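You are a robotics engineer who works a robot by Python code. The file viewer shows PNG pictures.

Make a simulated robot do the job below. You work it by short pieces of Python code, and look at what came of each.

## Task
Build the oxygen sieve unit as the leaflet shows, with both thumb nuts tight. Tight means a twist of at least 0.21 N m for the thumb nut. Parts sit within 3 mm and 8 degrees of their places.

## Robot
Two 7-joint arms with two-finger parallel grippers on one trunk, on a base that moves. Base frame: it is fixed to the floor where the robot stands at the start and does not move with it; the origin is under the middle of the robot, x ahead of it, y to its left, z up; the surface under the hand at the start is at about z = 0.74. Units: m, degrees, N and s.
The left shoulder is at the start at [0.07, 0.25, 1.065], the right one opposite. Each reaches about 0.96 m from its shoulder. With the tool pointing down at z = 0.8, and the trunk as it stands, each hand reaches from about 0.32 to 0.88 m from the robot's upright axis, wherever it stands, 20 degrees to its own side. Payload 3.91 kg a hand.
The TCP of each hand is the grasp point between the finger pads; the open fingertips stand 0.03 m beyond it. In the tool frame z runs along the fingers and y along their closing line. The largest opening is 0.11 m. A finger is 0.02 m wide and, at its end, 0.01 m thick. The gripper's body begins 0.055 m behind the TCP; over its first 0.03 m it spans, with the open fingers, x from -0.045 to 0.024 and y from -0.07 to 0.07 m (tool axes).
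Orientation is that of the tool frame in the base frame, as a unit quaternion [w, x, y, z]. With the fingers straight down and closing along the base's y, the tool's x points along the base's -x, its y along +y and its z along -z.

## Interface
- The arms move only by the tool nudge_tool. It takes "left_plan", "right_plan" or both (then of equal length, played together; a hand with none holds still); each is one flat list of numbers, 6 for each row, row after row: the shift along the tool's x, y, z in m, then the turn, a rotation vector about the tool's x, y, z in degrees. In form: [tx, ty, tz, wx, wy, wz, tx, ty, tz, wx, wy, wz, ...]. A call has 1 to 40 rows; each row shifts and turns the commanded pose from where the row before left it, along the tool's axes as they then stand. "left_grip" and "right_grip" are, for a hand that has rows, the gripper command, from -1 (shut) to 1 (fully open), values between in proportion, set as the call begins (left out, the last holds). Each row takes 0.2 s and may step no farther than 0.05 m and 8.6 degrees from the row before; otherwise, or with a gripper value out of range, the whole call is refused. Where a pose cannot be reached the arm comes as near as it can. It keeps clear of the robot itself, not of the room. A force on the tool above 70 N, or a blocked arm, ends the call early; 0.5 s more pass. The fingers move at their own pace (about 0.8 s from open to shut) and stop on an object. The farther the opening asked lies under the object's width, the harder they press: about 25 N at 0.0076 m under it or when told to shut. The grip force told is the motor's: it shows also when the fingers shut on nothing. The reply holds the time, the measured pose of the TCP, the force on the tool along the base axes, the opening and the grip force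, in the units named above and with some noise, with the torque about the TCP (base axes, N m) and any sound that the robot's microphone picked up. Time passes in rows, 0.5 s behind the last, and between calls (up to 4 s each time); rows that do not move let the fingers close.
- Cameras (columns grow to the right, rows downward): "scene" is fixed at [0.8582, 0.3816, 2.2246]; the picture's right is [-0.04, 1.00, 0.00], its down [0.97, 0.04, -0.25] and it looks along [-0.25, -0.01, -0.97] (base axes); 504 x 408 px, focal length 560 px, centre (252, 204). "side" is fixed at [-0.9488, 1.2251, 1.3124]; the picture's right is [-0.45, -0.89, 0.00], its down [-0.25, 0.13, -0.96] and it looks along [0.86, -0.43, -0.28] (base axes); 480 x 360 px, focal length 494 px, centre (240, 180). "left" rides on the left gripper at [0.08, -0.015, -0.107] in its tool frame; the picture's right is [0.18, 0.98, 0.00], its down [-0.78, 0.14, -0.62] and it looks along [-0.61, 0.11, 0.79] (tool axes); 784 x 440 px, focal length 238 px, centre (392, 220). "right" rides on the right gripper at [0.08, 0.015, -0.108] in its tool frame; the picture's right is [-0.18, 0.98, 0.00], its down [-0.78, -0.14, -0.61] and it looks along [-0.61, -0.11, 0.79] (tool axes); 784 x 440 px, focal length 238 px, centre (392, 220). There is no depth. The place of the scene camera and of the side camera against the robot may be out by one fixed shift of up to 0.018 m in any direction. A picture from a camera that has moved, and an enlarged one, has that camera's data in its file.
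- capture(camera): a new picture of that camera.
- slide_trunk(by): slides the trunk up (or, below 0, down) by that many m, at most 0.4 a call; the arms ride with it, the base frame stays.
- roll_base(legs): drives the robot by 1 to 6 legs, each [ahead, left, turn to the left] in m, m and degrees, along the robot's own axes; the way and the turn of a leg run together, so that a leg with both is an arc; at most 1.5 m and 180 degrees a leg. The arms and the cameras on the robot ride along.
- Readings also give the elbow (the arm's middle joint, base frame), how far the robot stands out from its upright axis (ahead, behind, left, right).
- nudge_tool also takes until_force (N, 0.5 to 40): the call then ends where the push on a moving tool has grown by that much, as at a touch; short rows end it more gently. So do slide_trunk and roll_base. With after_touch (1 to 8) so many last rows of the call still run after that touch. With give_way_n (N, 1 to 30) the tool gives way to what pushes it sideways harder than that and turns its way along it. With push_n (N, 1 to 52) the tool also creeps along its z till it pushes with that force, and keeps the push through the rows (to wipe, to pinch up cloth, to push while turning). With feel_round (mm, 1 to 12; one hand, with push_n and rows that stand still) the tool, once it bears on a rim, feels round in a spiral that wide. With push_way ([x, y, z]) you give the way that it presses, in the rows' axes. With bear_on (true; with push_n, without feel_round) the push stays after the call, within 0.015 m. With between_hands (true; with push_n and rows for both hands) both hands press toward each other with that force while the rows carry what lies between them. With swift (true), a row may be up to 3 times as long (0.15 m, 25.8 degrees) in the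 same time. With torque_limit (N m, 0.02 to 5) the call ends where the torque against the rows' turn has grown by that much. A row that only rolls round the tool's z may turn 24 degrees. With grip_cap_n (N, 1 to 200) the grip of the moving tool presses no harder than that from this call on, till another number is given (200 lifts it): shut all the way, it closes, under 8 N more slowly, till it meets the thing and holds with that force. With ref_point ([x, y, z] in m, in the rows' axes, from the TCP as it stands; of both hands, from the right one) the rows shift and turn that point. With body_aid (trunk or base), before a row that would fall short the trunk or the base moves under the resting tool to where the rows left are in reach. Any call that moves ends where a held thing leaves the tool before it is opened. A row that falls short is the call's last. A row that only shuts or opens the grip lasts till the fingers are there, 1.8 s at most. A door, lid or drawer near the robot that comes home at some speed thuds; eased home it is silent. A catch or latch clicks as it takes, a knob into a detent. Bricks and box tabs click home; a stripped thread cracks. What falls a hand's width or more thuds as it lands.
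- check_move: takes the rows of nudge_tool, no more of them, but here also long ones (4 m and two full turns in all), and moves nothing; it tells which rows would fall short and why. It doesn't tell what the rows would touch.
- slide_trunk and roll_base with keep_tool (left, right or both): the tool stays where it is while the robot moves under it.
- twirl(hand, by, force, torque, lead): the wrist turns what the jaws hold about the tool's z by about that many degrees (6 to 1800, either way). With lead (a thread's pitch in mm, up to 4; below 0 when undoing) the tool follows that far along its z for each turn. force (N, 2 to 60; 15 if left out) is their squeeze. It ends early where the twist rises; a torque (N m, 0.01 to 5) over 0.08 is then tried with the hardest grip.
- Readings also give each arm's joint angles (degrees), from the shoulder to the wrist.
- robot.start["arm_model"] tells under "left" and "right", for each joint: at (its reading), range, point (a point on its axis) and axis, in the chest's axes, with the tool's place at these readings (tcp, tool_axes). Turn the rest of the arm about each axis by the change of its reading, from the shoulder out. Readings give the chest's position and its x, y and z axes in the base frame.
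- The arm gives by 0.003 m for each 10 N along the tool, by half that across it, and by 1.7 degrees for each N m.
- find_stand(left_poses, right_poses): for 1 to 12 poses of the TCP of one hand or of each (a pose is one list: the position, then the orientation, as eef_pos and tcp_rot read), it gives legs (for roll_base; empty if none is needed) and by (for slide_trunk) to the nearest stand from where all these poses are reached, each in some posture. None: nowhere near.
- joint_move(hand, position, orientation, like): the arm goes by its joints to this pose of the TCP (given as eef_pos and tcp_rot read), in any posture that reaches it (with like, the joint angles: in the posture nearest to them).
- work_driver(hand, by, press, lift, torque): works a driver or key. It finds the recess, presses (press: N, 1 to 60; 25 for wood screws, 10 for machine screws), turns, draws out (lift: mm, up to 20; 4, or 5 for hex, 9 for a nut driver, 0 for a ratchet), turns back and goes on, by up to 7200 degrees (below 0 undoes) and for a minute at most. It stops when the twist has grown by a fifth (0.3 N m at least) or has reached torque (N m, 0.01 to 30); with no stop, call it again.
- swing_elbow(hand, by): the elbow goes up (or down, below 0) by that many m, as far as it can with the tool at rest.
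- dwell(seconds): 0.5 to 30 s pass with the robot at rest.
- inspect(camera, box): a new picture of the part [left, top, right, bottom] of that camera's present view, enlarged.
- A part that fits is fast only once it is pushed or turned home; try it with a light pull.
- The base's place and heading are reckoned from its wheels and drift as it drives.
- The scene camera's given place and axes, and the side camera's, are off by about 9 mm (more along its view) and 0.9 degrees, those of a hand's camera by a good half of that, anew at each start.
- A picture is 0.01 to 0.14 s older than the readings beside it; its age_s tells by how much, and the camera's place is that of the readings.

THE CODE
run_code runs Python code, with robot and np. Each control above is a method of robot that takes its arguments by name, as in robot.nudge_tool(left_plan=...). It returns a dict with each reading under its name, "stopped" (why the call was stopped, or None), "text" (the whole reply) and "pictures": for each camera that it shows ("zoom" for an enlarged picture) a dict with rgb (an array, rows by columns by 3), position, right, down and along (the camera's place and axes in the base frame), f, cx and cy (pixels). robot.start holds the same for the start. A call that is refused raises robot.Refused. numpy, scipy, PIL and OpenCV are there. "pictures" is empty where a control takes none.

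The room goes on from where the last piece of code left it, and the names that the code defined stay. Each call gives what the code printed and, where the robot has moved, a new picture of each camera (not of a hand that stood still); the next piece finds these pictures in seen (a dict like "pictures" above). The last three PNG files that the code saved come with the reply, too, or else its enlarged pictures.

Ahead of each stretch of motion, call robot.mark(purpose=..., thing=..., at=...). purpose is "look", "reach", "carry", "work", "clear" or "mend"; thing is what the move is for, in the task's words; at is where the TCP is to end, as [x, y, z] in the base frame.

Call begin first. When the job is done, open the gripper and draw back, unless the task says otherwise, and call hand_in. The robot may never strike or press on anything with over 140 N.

Request:
begin()

```text
The code runs in /workdir/runs/start0.
time: 0.0
left_eef_pos: [0.3973, 0.5127, 1.0036]
left_tcp_rot: [-0.001, -0.001, 1.0, -0.001]
left_contact_force: [0.1, 0.9, -0.7]
left_ft_torque: [-0.04, 0.03, -0.01]
left_width: 0.11
left_finger_force: 0.1
left_joint angles: [3.5, 84.1, 22.4, 117.2, 96.8, -115.6, 27.8]
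left_elbow: [0.0925, 0.6468, 1.0346]
right_eef_pos: [0.4233, 0.0277, 1.1026]
right_tcp_rot: [0.0, 0.0, 1.0, 0.0]
right_contact_force: [1.1, 0.4, -0.4]
right_ft_torque: [-0.03, -0.05, -0.01]
right_width: 0.1099
right_finger_force: 0.1
right_joint angles: [98.2, 10.4, -62.6, 105.1, -73.4, 115.2, -79.5]
right_elbow: [0.4635, -0.3025, 1.1313]
trunk travel left (down, up): [-0.5, 0.44]
robot x, y, heading: [-0.0017, 0.0008, 0.1]
stands out: [0.533, 0.29, 0.724, 0.373]
chest position: [0.0027, 0.0023, 1.0645]
chest axes: [[1.0, 0.0, -0.003], [0.0, 1.0, -0.0019], [0.003, 0.0019, 1.0]]
at 0 s; pictures: scene, right, left, side
```

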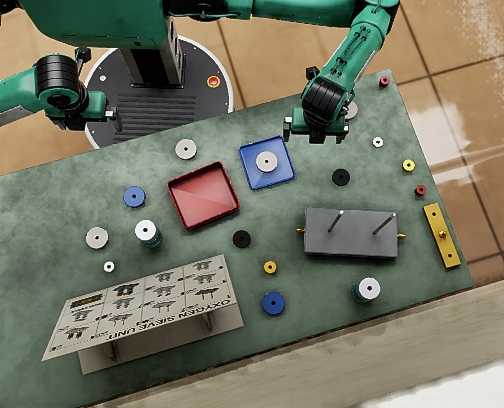

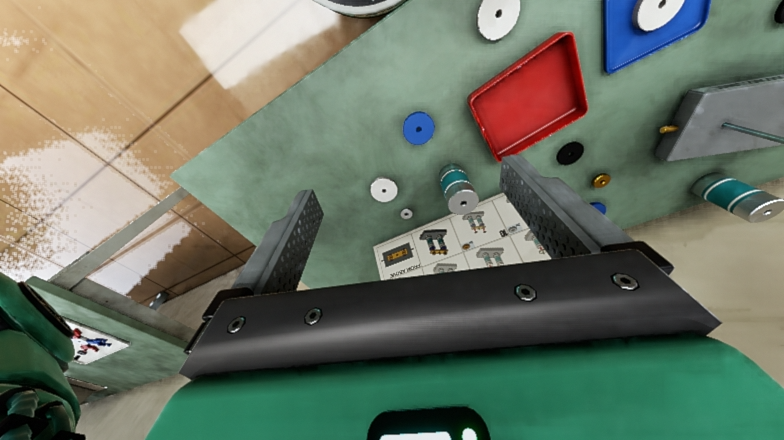

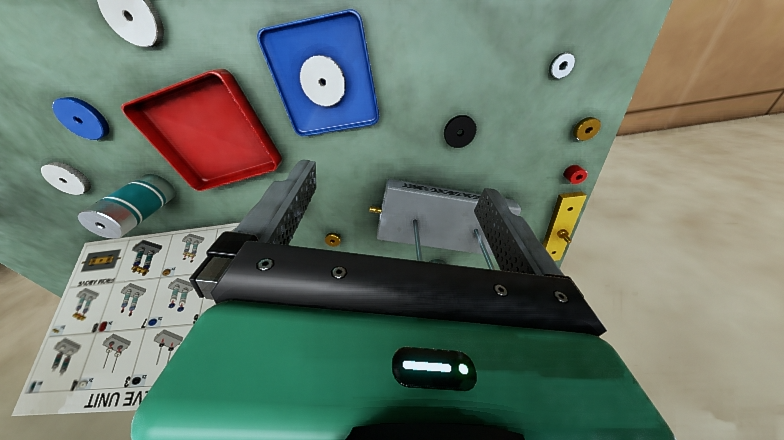

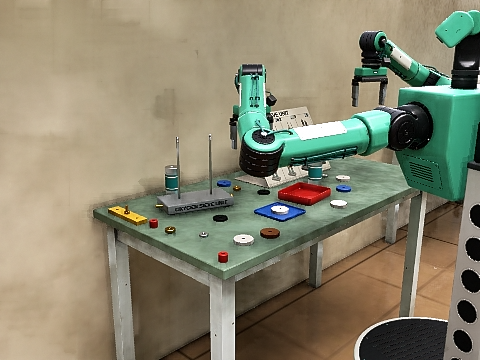

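```python
from PIL import Image
import json
print(robot.start.keys())
def save(p,name):
    Image.fromarray(np.asarray(p['rgb']).astype(np.uint8)).save(name)
def insp(cam,box,name=None):
    r=robot.inspect(camera=cam,box=box)
    p=r['pictures']['zoom']
    if name: save(p,name)
    return p
p=insp('scene',[35,250,255,375],'a.png'); print(p['rgb'].shape,{k:v for k,v in p.items() if k!='rgb'})
im=Image.open('a.png').rotate(180); im.save('a.png')
p=insp('left',[0,215,250,425],'b.png'); Image.open('b.png').rotate(180).save('b.png')
print(robot.start['arm_model'])
```

```text
dict_keys(['stopped', 'text', 'time', 'left_eef_pos', 'left_tcp_rot', 'left_contact_force', 'left_ft_torque', 'left_width', 'left_finger_force', 'left_joint angles', 'left_elbow', 'right_eef_pos', 'right_tcp_rot', 'right_contact_force', 'right_ft_torque', 'right_width', 'right_finger_force', 'right_joint angles', 'right_elbow', 'trunk travel left (down, up)', 'robot x, y, heading', 'stands out', 'chest position', 'chest axes', 'pictures', 'arm_model'])
(408, 504, 3) {'position': array([0.8582, 0.3816, 2.2246]), 'right': array([-0.0442,  0.999 ,  0.    ]), 'down': array([ 0.9684,  0.0429, -0.2456]), 'along': array([-0.2454, -0.0109, -0.9694]), 'f': 1284.0, 'cx': 497.1, 'cy': -44.6, 'age_s': 0.027}
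{'left': {'at': [3.5, 84.13, 22.41, 117.22, 96.8, -115.63, 27.79], 'range': [[-66.0, 170.0], [-23.0, 147.0], [-147.0, 147.0], [2.0, 144.0], [-164.0, 164.0], [-115.0, 115.0], [-172.0, 172.0]], 'point': [[0.0668, 0.1724, 0.0009], [0.0668, 0.248, 0.001], [0.0676, 0.3674, -0.011], [0.0873, 0.6467, -0.0303], [0.1899, 0.6149, 0.0234], [0.3901, 0.5089, 0.1329], [0.3904, 0.5091, 0.0779]], 'axis': [[0.0, -1.0, -0.0019], [0.9979, -0.0001, 0.0641], [-0.0066, -0.9949, 0.1002], [0.4394, -0.0929, -0.8935], [-0.7957, 0.4212, -0.4352], [-0.4658, -0.8849, -0.0047], [-0.0047, -0.0028, 1.0]], 'slides': [False, False, False, False, False, False, False], 'tcp': [0.391, 0.5094, -0.0571], 'tool_axes': [[-1.0, -0.0005, -0.0047], [-0.0005, 1.0, 0.0028], [0.0047, 0.0028, -1.0]]}, 'right': {'at': [98.22, 10.36, -62.58, 105.14, -73.43, 115.15, -79.53], 'range': [[-66.0, 170.0], [-23.0, 147.0], [-147.0, 147.0], [2.0, 144.0], [-164.0, 164.0], [-115.0, 115.0], [-172.0, 172.0]], 'point': [[0.0668, -0.1764, 0.0002], [0.0668, -0.252, 0.0001], [0.1835, -0.2736, 0.0172], [0.4579, -0.3066, 0.0669], [0.4574, -0.2003, 0.1227], [0.4154, 0.0234, 0.23], [0.4157, 0.0235, 0.175]], 'axis': [[0.0, -1.0, -0.0019], [0.1459, 0.0019, -0.9893], [0.9732, -0.1801, 0.1432], [-0.2114, -0.4547, 0.8652], [-0.1667, 0.889, 0.4265], [-0.9834, -0.1815, -0.0061], [0.0057, 0.0027, -1.0]], 'slides': [False, False, False, False, False, False, False], 'tcp': [0.4165, 0.0239, 0.04], 'tool_axes': [[-1.0, 0.0002, -0.0057], [0.0002, 1.0, 0.0027], [0.0057, 0.0027, -1.0]]}}
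at 0 s; pictures: a.png, b.png
```

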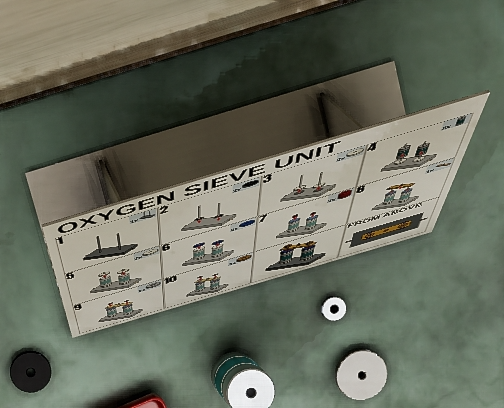

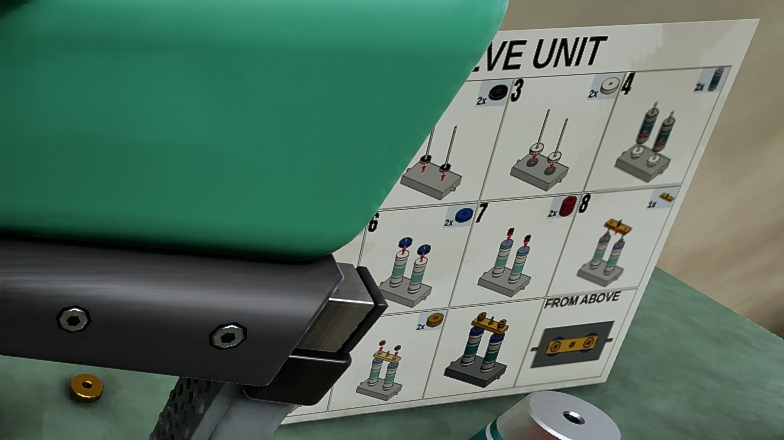

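```python
def z(cam,box,name,rot=0,scale=2):
    p=insp(cam,box)
    im=Image.fromarray(p['rgb'].astype(np.uint8))
    if rot: im=im.rotate(rot,expand=True)
    im=im.resize((int(im.width*scale),int(im.height*scale)),Image.LANCZOS)
    im.save(name); return p
z('scene',[150,250,240,325],'a.png',180)
z('scene',[90,262,180,340],'b.png',180)
z('scene',[38,280,128,360],'c.png',180)
```

```text
at 0 s; pictures: a.png, b.png, c.png
```

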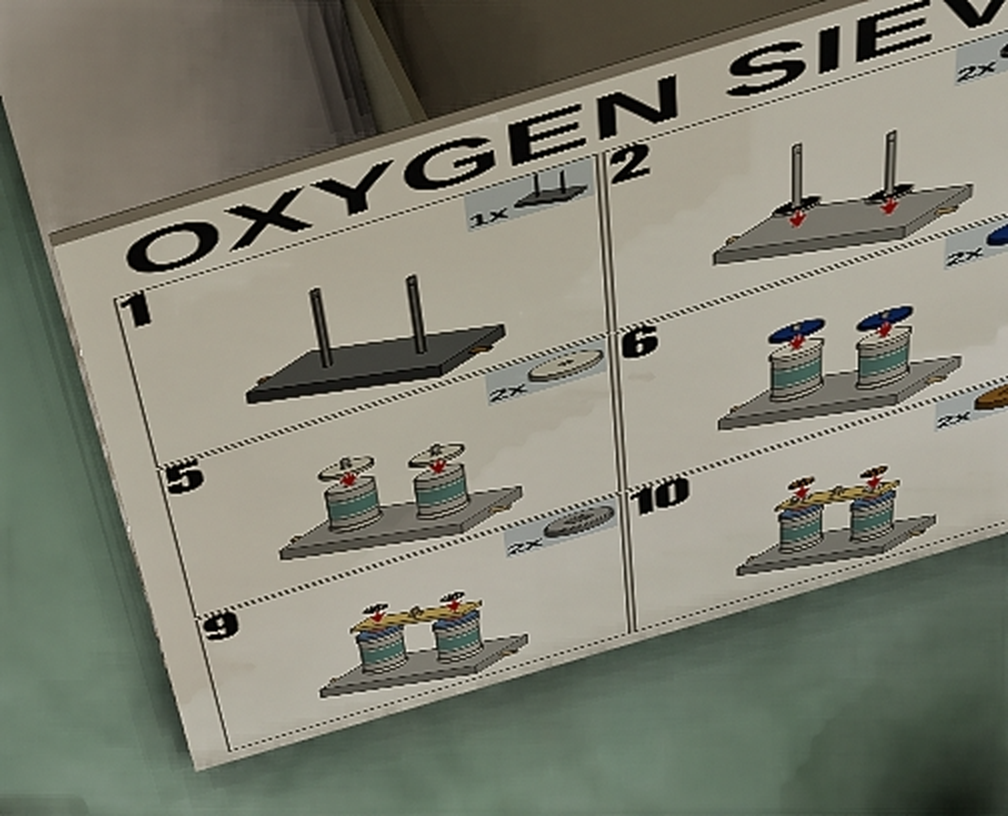

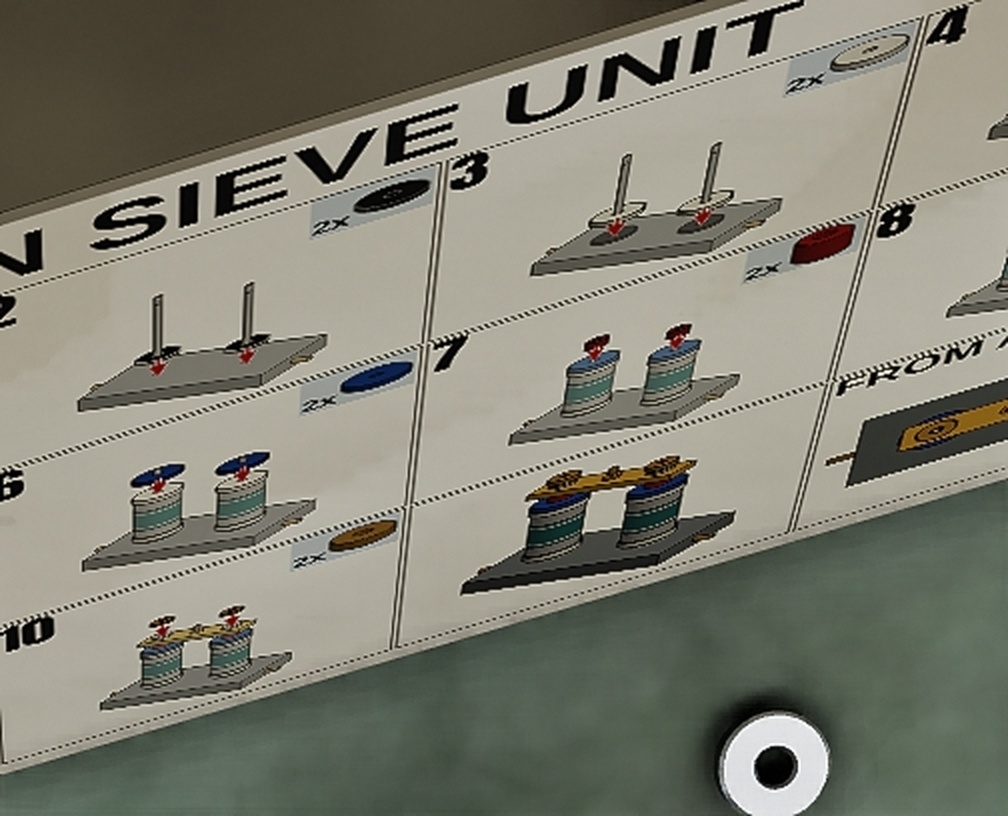

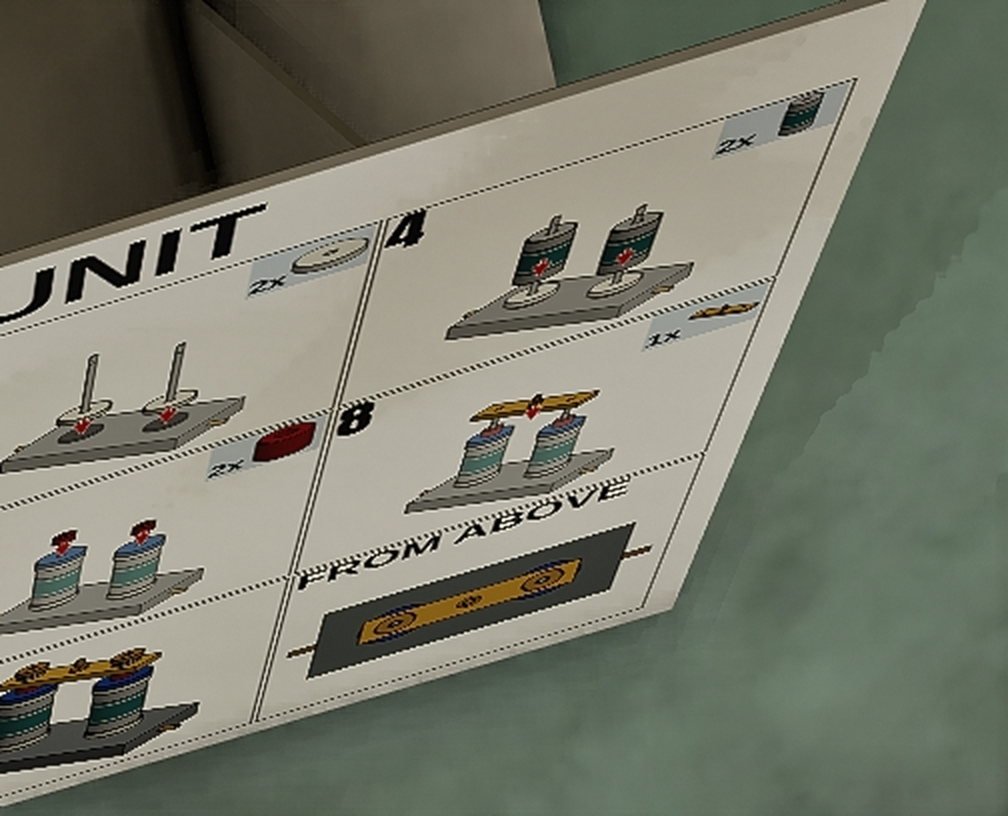

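```python
z('left',[10,310,190,400],'a.png',180,1.6)
z('left',[40,235,220,335],'b.png',180,1.6)
z('right',[370,195,550,290],'c.png',180,1.6)
```

```text
at 0 s; pictures: a.png, b.png, c.png
```

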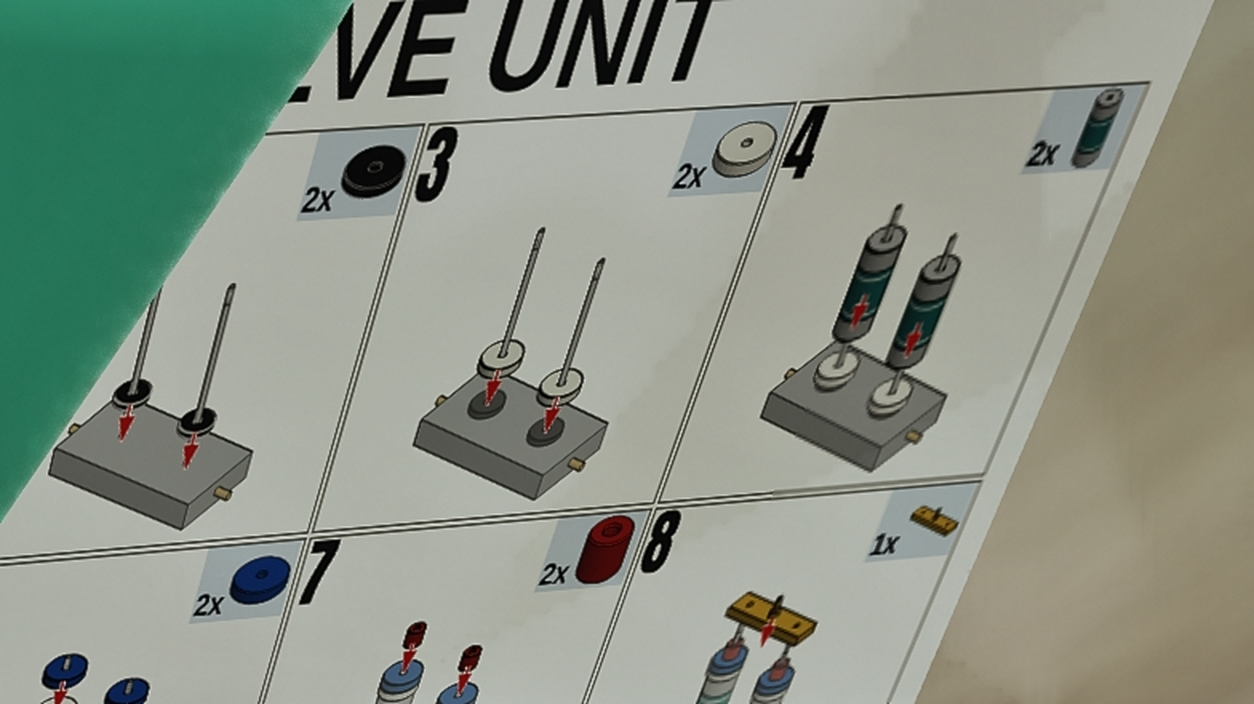

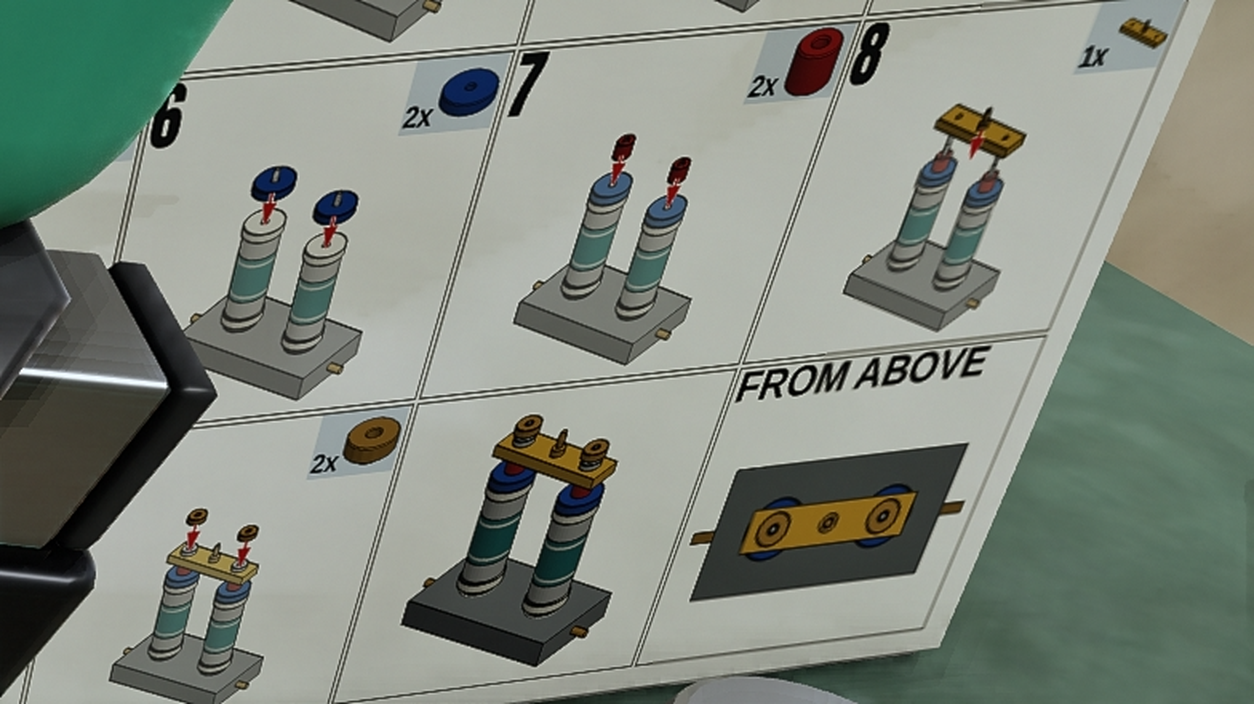

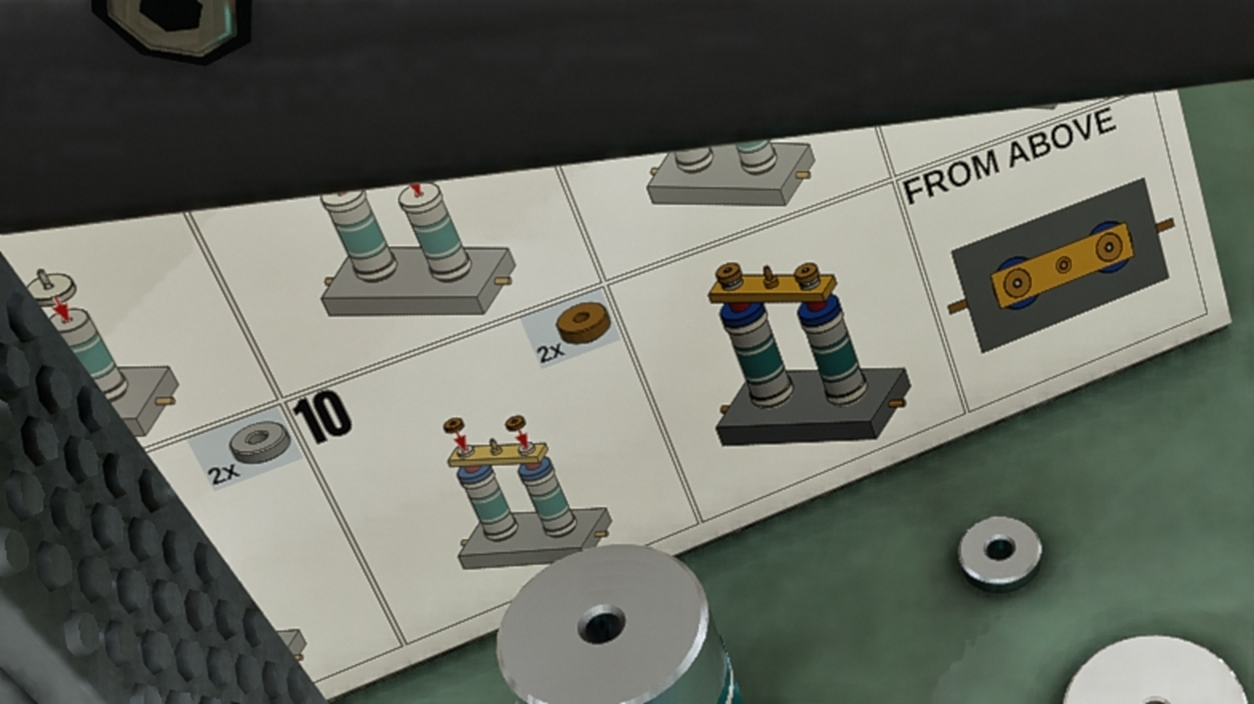

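```python
z('scene',[290,60,490,222],'a.png')
z('scene',[75,125,275,287],'b.png')
z('side',[85,120,365,290],'c.png',0,2.4)
```

```text
at 0 s; pictures: a.png, b.png, c.png
```

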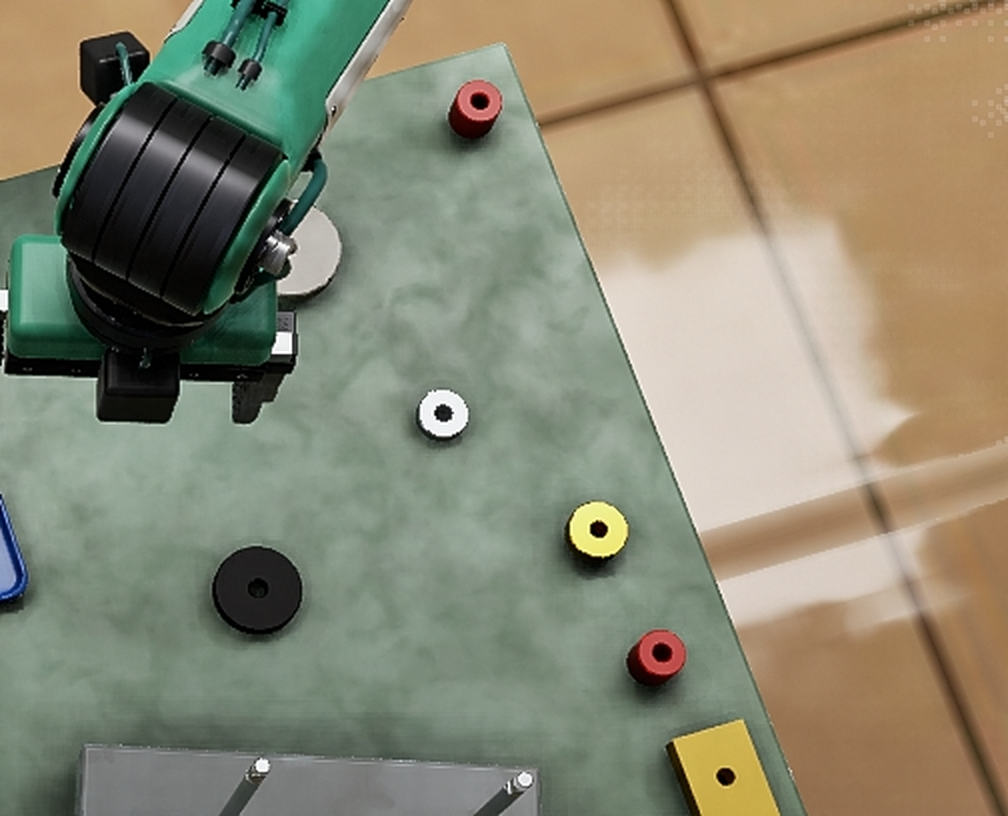

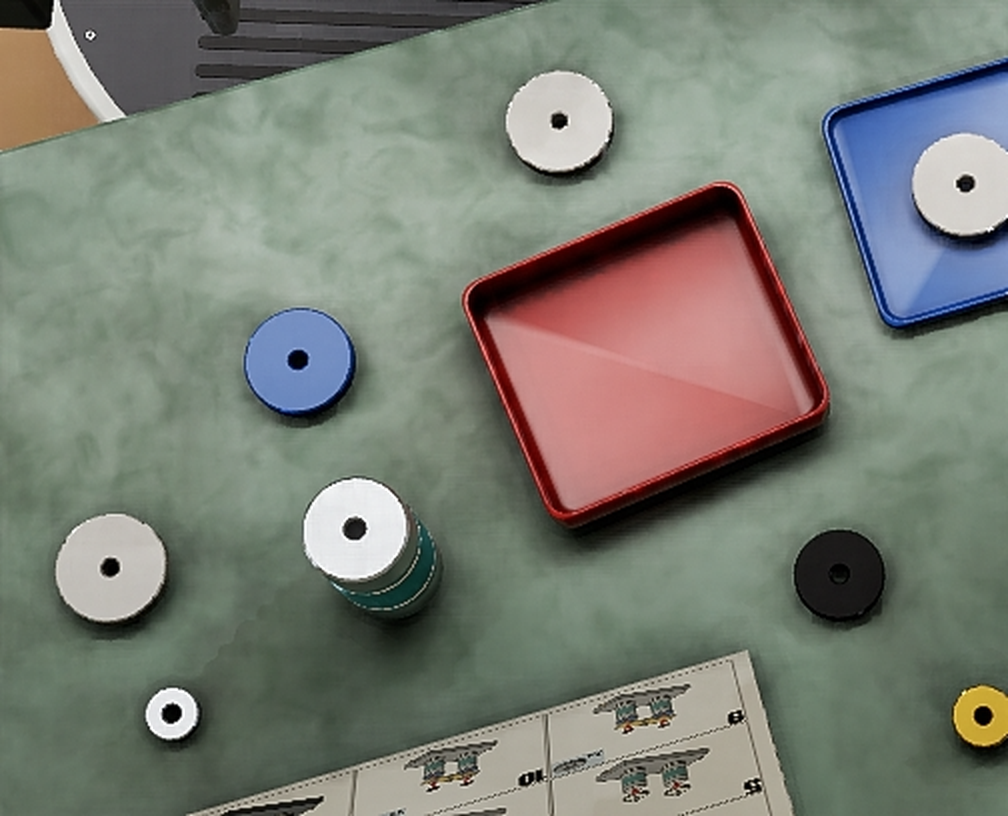

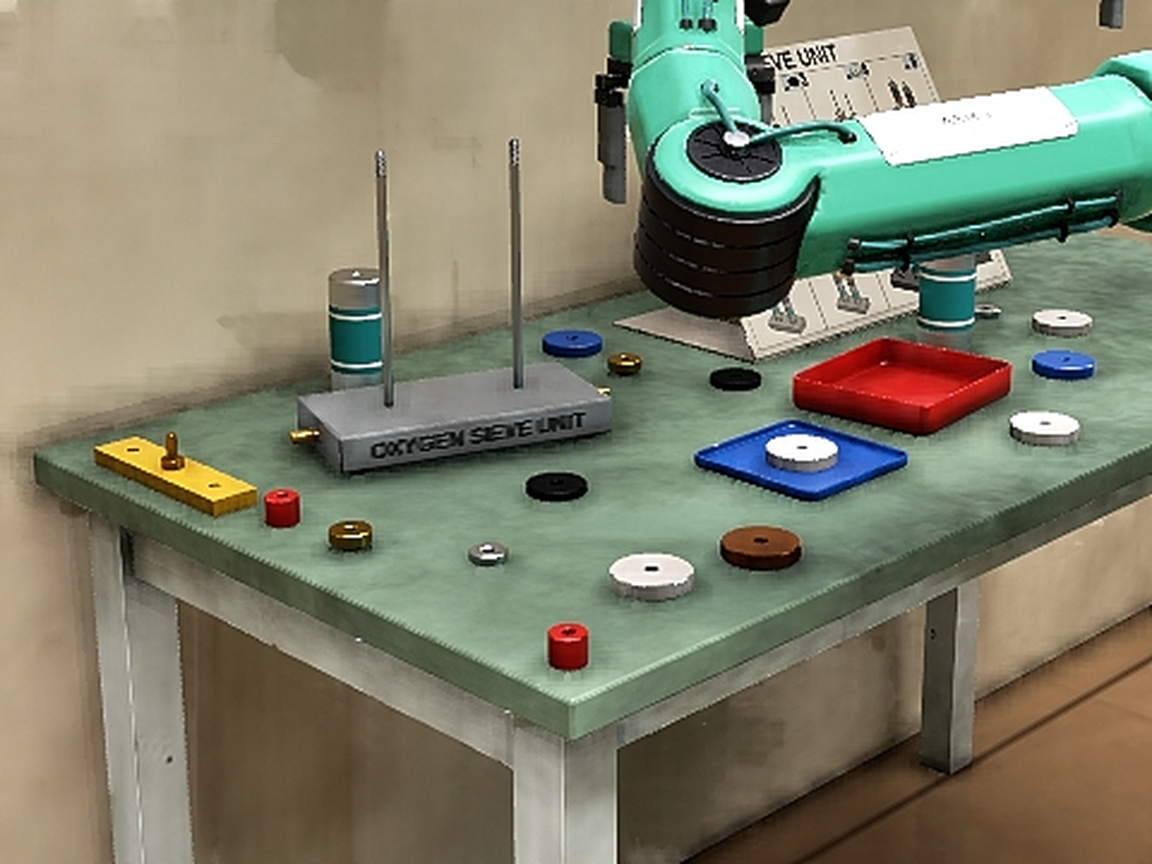

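```python
z('side',[150,125,250,225],'a.png',0,2.4)
z('scene',[290,195,470,325],'b.png')
z('side',[335,25,425,115],'c.png',0,2.4)
for c in ['scene','side','left','right']:
    p=robot.start['pictures'][c]; print(c,{k:v for k,v in p.items() if k!='rgb'})
```

```text
scene {'position': array([0.8582, 0.3816, 2.2246]), 'right': array([-0.0442,  0.999 ,  0.    ]), 'down': array([ 0.9684,  0.0429, -0.2456]), 'along': array([-0.2454, -0.0109, -0.9694]), 'f': 560.5, 'cx': 252.0, 'cy': 204.0, 'age_s': 0.027}
side {'position': array([-0.9488,  1.2251,  1.3124]), 'right': array([-0.4527, -0.8917,  0.    ]), 'down': array([-0.2484,  0.1261, -0.9604]), 'along': array([ 0.8564, -0.4348, -0.2785]), 'f': 494.5, 'cx': 240.0, 'cy': 180.0, 'age_s': 0.025}
left {'position': array([0.3181, 0.4984, 1.1104]), 'right': array([-1.781e-01,  9.840e-01,  7.000e-04]), 'down': array([0.7773, 0.1402, 0.6134]), 'along': array([ 0.6035,  0.1099, -0.7897]), 'f': 238.0, 'cx': 392.0, 'cy': 220.0, 'age_s': 0.043}
right {'position': array([0.3431, 0.0423, 1.2095]), 'right': array([ 0.1784,  0.984 , -0.0013]), 'down': array([ 0.7756, -0.1398,  0.6154]), 'along': array([ 0.6054, -0.1109, -0.7881]), 'f': 238.0, 'cx': 392.0, 'cy': 220.0, 'age_s': 0.034}
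at 0 s; pictures: a.png, b.png, c.png
```

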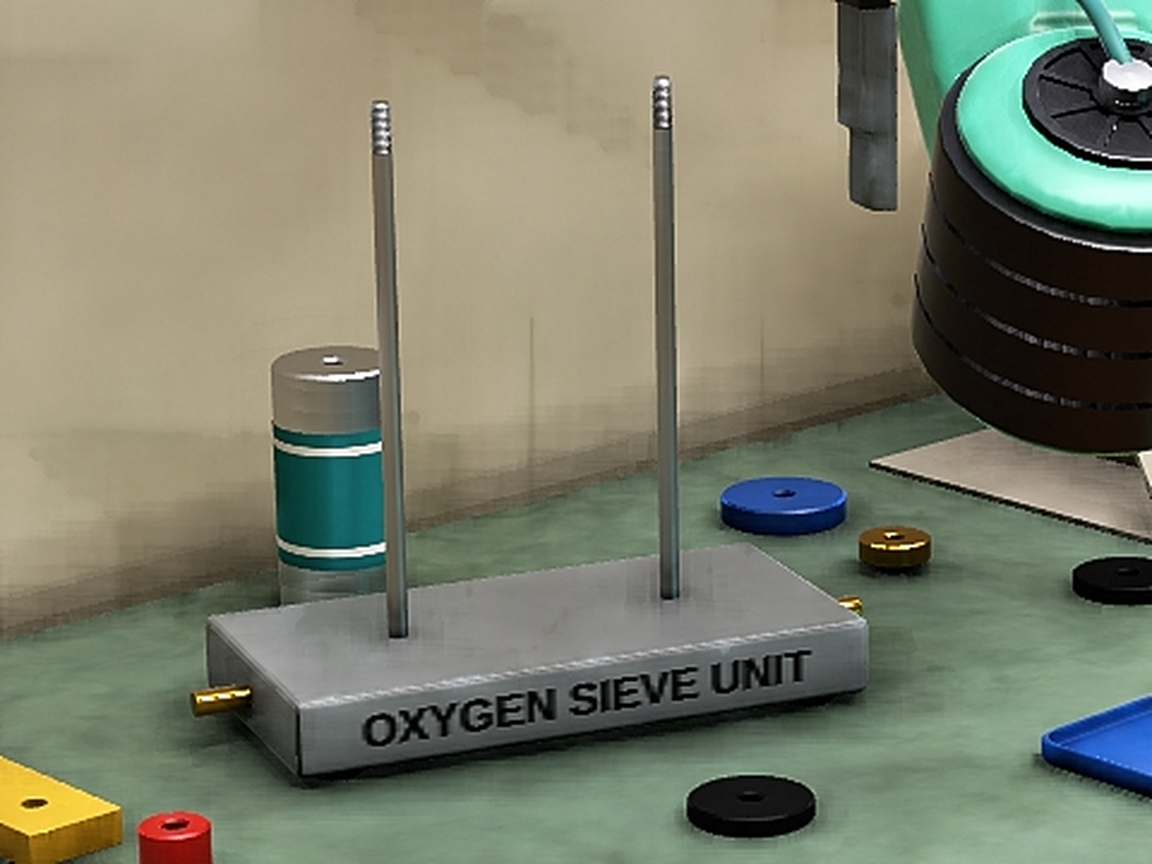

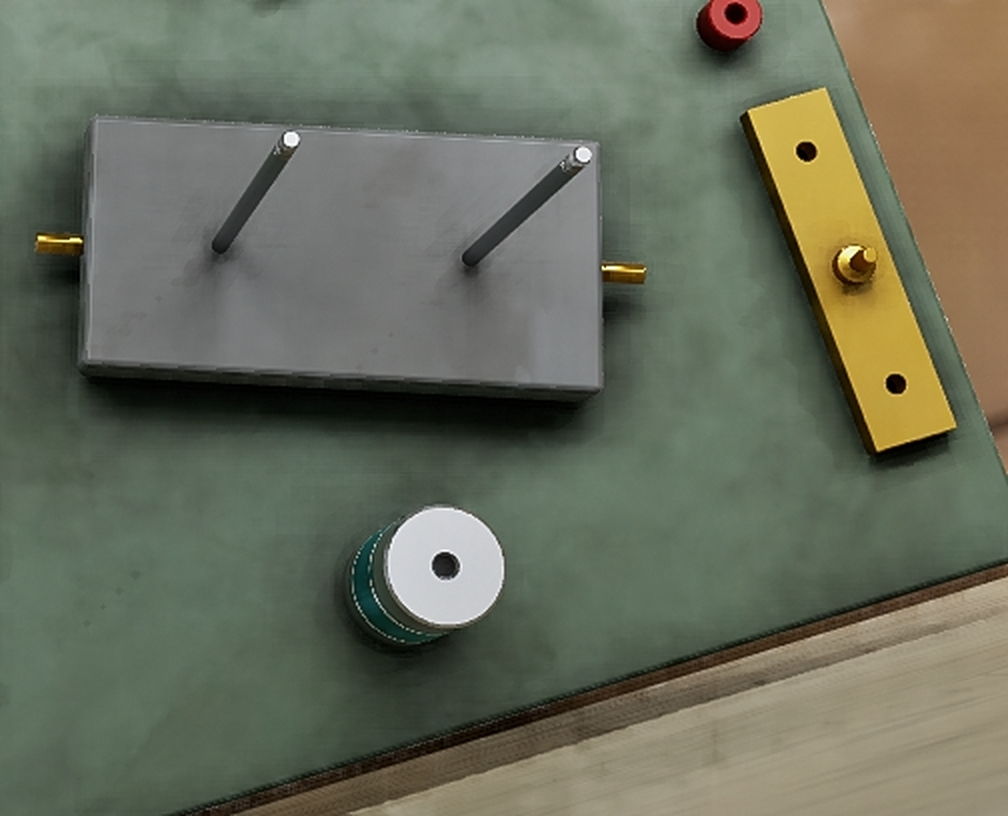

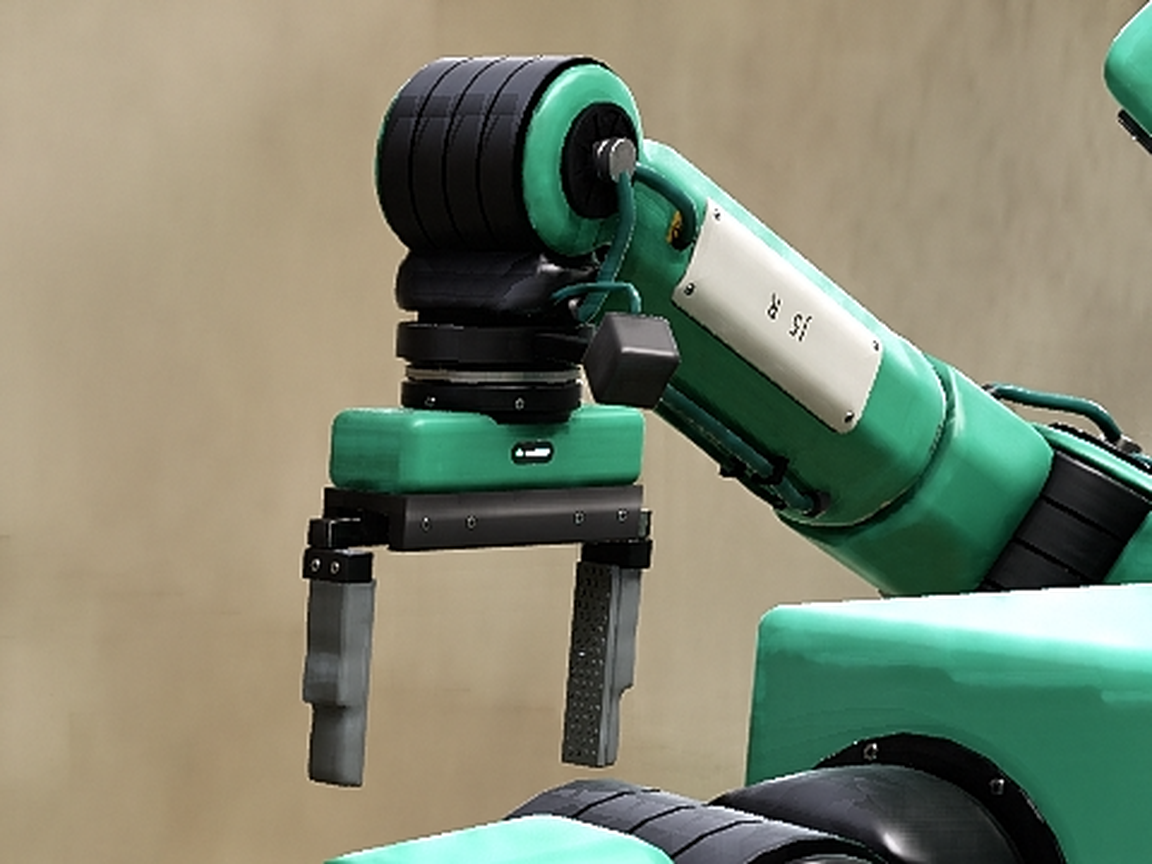

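```python
import cv2
from scipy.spatial.transform import Rotation as Rot
from scipy.optimize import least_squares
np.set_printoptions(precision=4,suppress=True,linewidth=160)
def ray(p,u,v):
    d=np.array(p['along'])+np.array(p['right'])*(u-p['cx'])/p['f']+np.array(p['down'])*(v-p['cy'])/p['f']
    return np.array(p['position']),d/np.linalg.norm(d)
def proj(p,X):
    d=np.array(X)-p['position']; zz=d@p['along']
    return np.stack([p['cx']+p['f']*(d@p['right'])/zz,p['cy']+p['f']*(d@p['down'])/zz],-1)
def onz(p,u,v,zz):
    o,d=ray(p,u,v); return o+d*(zz-o[2])/d[2]
def tri(rays):
    A=np.zeros((3,3));b=np.zeros(3)
    for o,d in rays:
        M=np.eye(3)-np.outer(d,d);A+=M;b+=M@o
    X=np.linalg.solve(A,b)
    return X,[np.linalg.norm(np.cross(X-o,d)) for o,d in rays]
P0=robot.start['pictures']
ps=insp('side',[150,125,250,225]); pc=insp('scene',[290,195,470,325])
F={'tipA':((661,77),(291,139)),'tipB':((380,102),(583,155)),'footA':((670,597),(219,246)),'footB':((398,635),(470,259)),
'c1':((867,618),(93,116)),'c2':((300,705),(600,143)),'c3':((208,616),(602,388)),'c4':((749,544),(83,361)),'can':((333,359),(445,566))}
for k,(a,b) in F.items():
    print(k,*tri([ray(ps,a[0]/2.4,a[1]/2.4),ray(pc,b[0]/2,b[1]/2)]))
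parts={'blk1':(341,177,.748),'blk2':(241.5,239,.748),'w1':(266.5,161.5,.753),'w2':(186,149,.75),'w3':(97,238,.75),'w4':(348.5,110,.75),
'can1':(369.5,288,.84),'can2':(145.5,230,.84),'blu1':(134,196.5,.75),'blu2':(273,303,.75),'red1':(385,80,.76),'red2':(421,189.5,.76),'wash1':(378,142,.746),'wash2':(109,266.5,.746),'nut1':(409,165,.75),'nut2':(270,267,.75),'br1':(434,218.5,.75),'br2':(450,260,.75)}
R0={}
for k,(u,v,zz) in parts.items():
    R0[k]=onz(P0['scene'],u,v,zz); print(k,R0[k],[proj(P0[c],R0[k]).round(0) for c in ['side','left','right']])
```

```text
tipA [0.5579 0.5721 0.9983] [np.float64(0.0015020561735583208), np.float64(0.0015020561735588122)]
tipB [0.5589 0.6882 0.9986] [np.float64(0.0005164956223910164), np.float64(0.0005164956223910156)]
footA [0.5587 0.5716 0.7857] [np.float64(0.0016035998017939652), np.float64(0.0016035998017941279)]
footB [0.5596 0.688  0.7867] [np.float64(0.0009543090151582908), np.float64(0.0009543090151583315)]
c1 [0.499  0.512  0.7855] [np.float64(0.0021090930263308987), np.float64(0.002109093026330859)]
c2 [0.5007 0.7491 0.7858] [np.float64(0.00022336895119050556), np.float64(0.0002233689511902856)]
c3 [0.6173 0.7475 0.7866] [np.float64(5.871692398981676e-05), np.float64(5.871692398972647e-05)]
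c4 [0.6157 0.5099 0.7839] [np.float64(0.0020933282282554902), np.float64(0.0020933282282554295)]
can [0.7102 0.6596 0.86  ] [np.float64(0.0001344967657938247), np.float64(0.00013449676579378993)]
blk1 [0.397  0.6062 0.748 ] [array([222., 221.]), array([455., 120.]), array([795.,  -9.])]
blk2 [0.5821 0.3412 0.748 ] [array([265., 193.]), array([280., 198.]), array([561., 150.])]
w1 [0.363  0.3997 0.753 ] [array([283., 212.]), array([308.,  62.]), array([647.,  -6.])]
w2 [0.3353 0.1745 0.75  ] [array([343., 206.]), array([ 97., -12.]), array([482.,   7.])]
w3 [ 0.5969 -0.0447  0.75  ] [array([345., 179.]), array([ 38., 171.]), array([374., 187.])]
w4 [0.1982 0.6261 0.75  ] [array([245., 243.]), array([546., -92.]), array([1015., -321.])]
can1 [0.7075 0.6636 0.84  ] [array([171., 172.]), array([439., 302.]), array([756., 203.])]
can2 [0.587  0.1011 0.84  ] [array([318., 162.]), array([ 77., 211.]), array([448., 194.])]
blu1 [0.4781 0.0431 0.75  ] [array([347., 190.]), array([ 49., 105.]), array([406., 124.])]
blu2 [0.7475 0.4313 0.75  ] [array([225., 185.]), array([329., 266.]), array([584., 210.])]
red1 [0.1057 0.7284 0.76  ] [array([227., 260.]), array([ 753., -256.]), array([1513., -765.])]
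red2 [0.4266 0.8214 0.76  ] [array([154., 225.]), array([580., 166.]), array([977., -20.])]
wash1 [0.2894 0.7095 0.746 ] [array([205., 239.]), array([564.,  45.]), array([ 987., -166.])]
wash2 [ 0.6711 -0.0055  0.746 ] [array([327., 177.]), array([ 93., 209.]), array([397., 210.])]
nut1 [0.3547 0.7934 0.75  ] [array([171., 235.]), array([591., 114.]), array([1010.,  -95.])]
nut2 [0.6541 0.4201 0.75  ] [array([238., 191.]), array([324., 234.]), array([592., 176.])]
br1 [0.5035 0.857  0.75  ] [array([136., 222.]), array([567., 205.]), array([928.,  44.])]
br2 [0.6145 0.8954 0.75  ] [array([115., 213.]), array([550., 250.]), array([882., 114.])]
at 0 s; pictures: 016_zoom.png, 017_zoom.png
```

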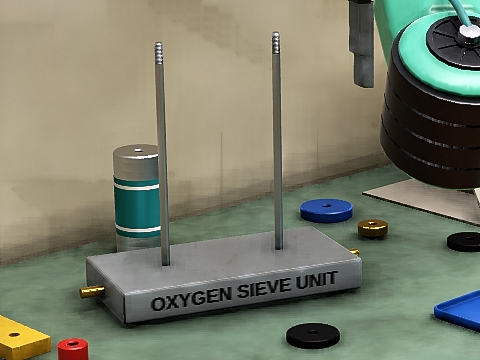

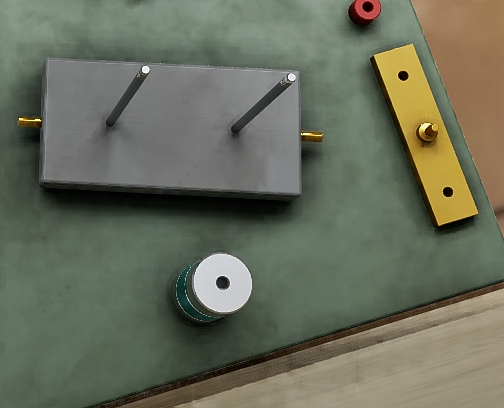

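```python
from PIL import ImageDraw
def zoomat(cam,u,v,k=6):
    H,W=P0[cam]['rgb'].shape[:2]
    w,h=W/k,H/k
    l=min(max(u-w/2,0),W-w);t=min(max(v-h/2,0),H-h)
    return insp(cam,[int(round(l)),int(round(t)),int(round(l))+int(round(w)),int(round(t))+int(round(h))])
def crop(p,u,v,r):
    M=np.float32([[1,0,r-u],[0,1,r-v]])
    return cv2.warpAffine(p['rgb'].astype(np.uint8),M,(2*r,2*r))
def montage(tiles,n,name):
    h,w=tiles[0].shape[:2]
    m=(len(tiles)+n-1)//n
    out=np.zeros((m*h,n*w,3),np.uint8)
    for i,t in enumerate(tiles): out[i//n*h:(i//n+1)*h,i%n*w:(i%n+1)*w]=t
    Image.fromarray(out).save(name)
approx={'scene':{k:v[:2] for k,v in parts.items()},
'left':{'blk1':(460,131),'w1':(322,81),'w2':(131,14),'w3':(64,179),'can2':(101,225),'blu1':(79,119),'red2':(577,174),'wash1':(563,66),'nut1':(588,129),'nut2':(333,240),'br1':(570,209)},
'right':{'blk2':(570,153),'w1':(661,6),'w2':(498,16),'w3':(384,190),'can1':(768,212),'can2':(463,203),'blu1':(418,128),'wash2':(406,214),'nut2':(602,181)},
'side':{'blk1':(220,218),'blk2':(264,192),'w1':(280,209),'w2':(339,203),'w3':(343,177),'w4':(243,238),'can1':(171,166),'blu1':(344,187),'blu2':(224,182),'red1':(223,254),'red2':(153,220),'wash1':(203,233),'nut1':(170,228),'nut2':(237,187),'br1':(137,218),'br2':(117,209)}}
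Z={}
for cam in approx:
    Z[cam]={}
    for k,(u,v) in approx[cam].items():
        p=zoomat(cam,u,v)
        o,d=ray(P0[cam],u,v); uu,vv=proj(p,o+d)
        Z[cam][k]=(p,int(round(uu)),int(round(vv)))
def show(cams,name,r=90):
    T=[]
    for cam in cams:
      for k,(p,u,v) in Z[cam].items():
        t=crop(p,u,v,r).copy()
        cv2.putText(t,cam[:2]+' '+k,(2,14),0,0.5,(255,0,255),1)
        for a in (0,2*r-12): cv2.line(t,(a,r),(a+12,r),(255,0,0),1);cv2.line(t,(r,a),(r,a+12),(255,0,0),1)
        T.append(t)
    montage(T,6,name)
show(['scene'],'a.png');show(['left','right'],'b.png');show(['side'],'c.png')
```

```text
at 0 s; pictures: a.png, b.png, c.png
```

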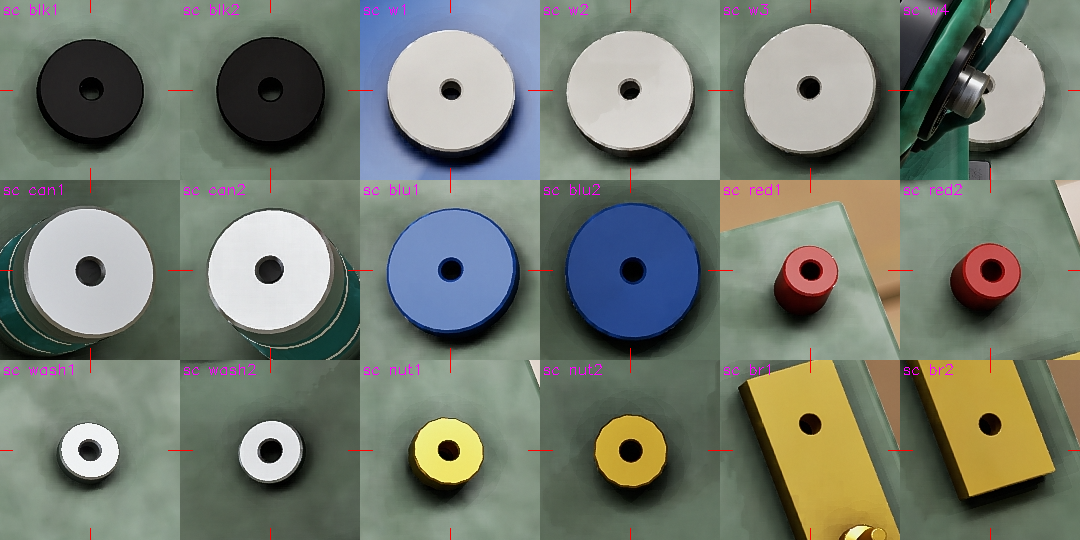

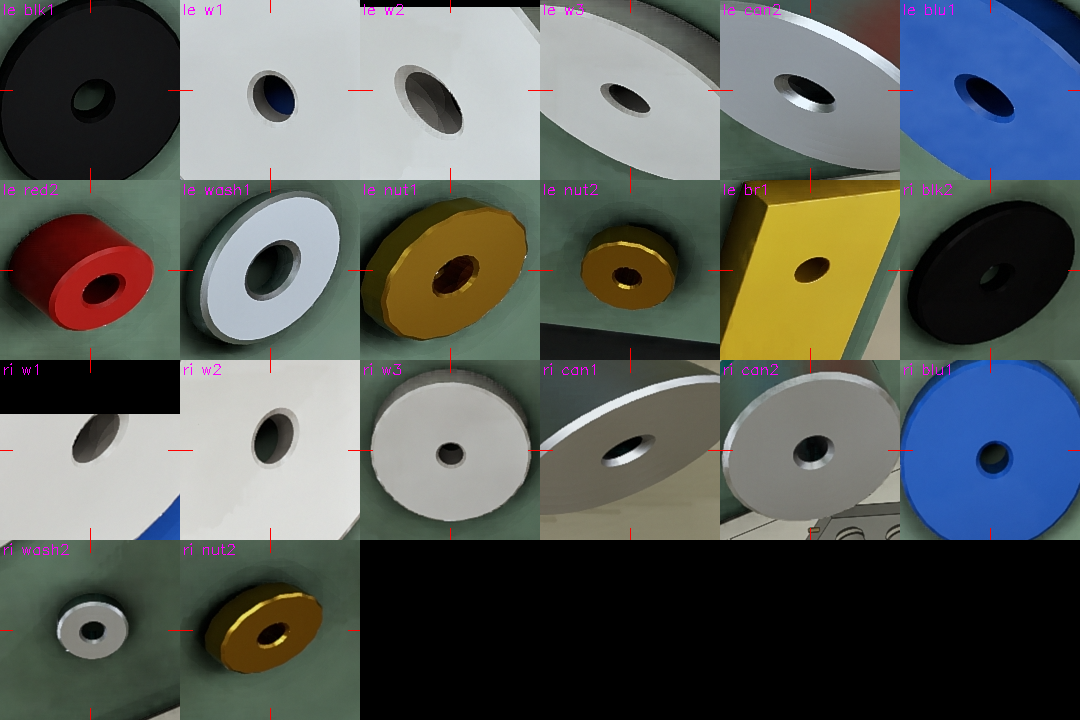

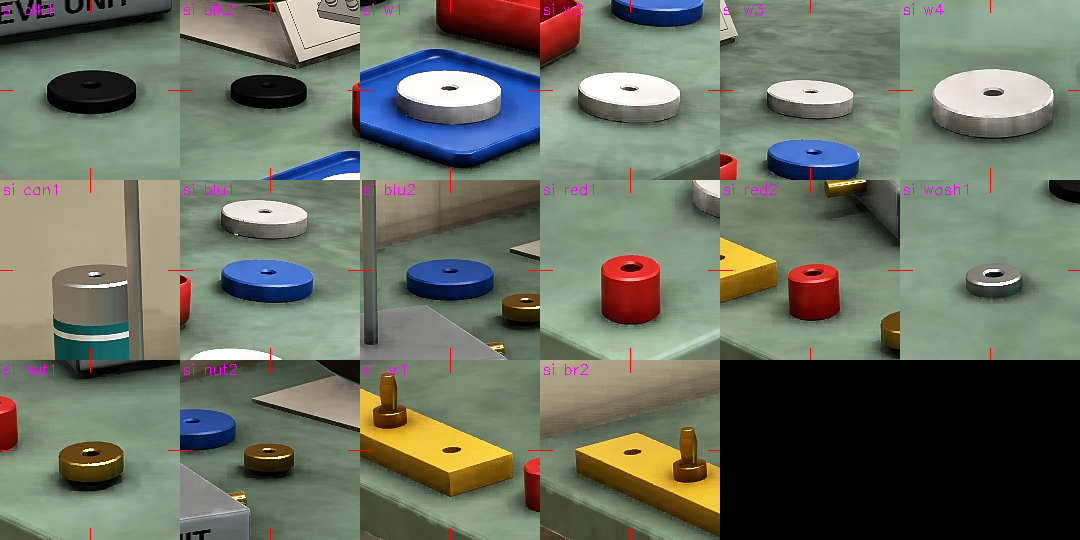

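```python
OB={'scene':dict(blk1=(91,88),blk2=(90.5,89),w1=(91,89),w2=(89.5,89),w3=(89,87),can1=(90,91),can2=(89,89),blu1=(91,89),blu2=(93,90),red1=(91,90),red2=(93,90),wash1=(90,90),wash2=(90,90),nut1=(89,90),nut2=(91,90),br1=(90,64),br2=(90,64)),
'left':dict(blk1=(93,101),w1=(92,98),w2=(69,100),w3=(85,100),can2=(85,93),blu1=(84,98),red2=(103,110),wash1=(93,90),nut1=(96,95),nut2=(87,98),br1=(92,90)),
'right':dict(blk2=(96,96),w2=(95,76),w3=(91,95),can1=(88,90),can2=(94,93),blu1=(94,99),wash2=(92,92),nut2=(94,95)),
'side':dict(blk1=(92,85),blk2=(89,84),w1=(90,88),w2=(89,88),w3=(90,92),w4=(94,92),can1=(96,94),blu1=(89,92),blu2=(90,91),red1=(92,87),red2=(94,92),wash1=(94,93),nut1=(91,93),nut2=(89,93),br1=(92,90),br2=(92,92))}
def Rq(q): return Rot.from_quat([q[1],q[2],q[3],q[0]]).as_matrix()
def qR(R):
    q=Rot.from_matrix(R).as_quat(); return [float(q[3]),float(q[0]),float(q[1]),float(q[2])]
S=robot.start
FT={}
T=[]
for h in ['left','right']:
    R=Rq(S[h+'_tcp_rot']);t=np.array(S[h+'_eef_pos'])
    for s in (-1,1):
        X=t+R@np.array([0,s*0.055,0.03]); u,v=proj(P0[h],X)
        p=zoomat(h,u,v+10); FT[h,s]=p
        im=p['rgb'].astype(np.uint8).copy()
        for x in(-.01,.01):
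          for y in (.055,.065):
            for zz in (0.03,0.0):
                a=proj(p,t+R@np.array([x,s*y,zz])); cv2.circle(im,(int(a[0]),int(a[1])),3,(255,0,0),-1)
        T.append(im)
montage(T,2,'a.png')
```

```text
at 0 s; pictures: a.png
```

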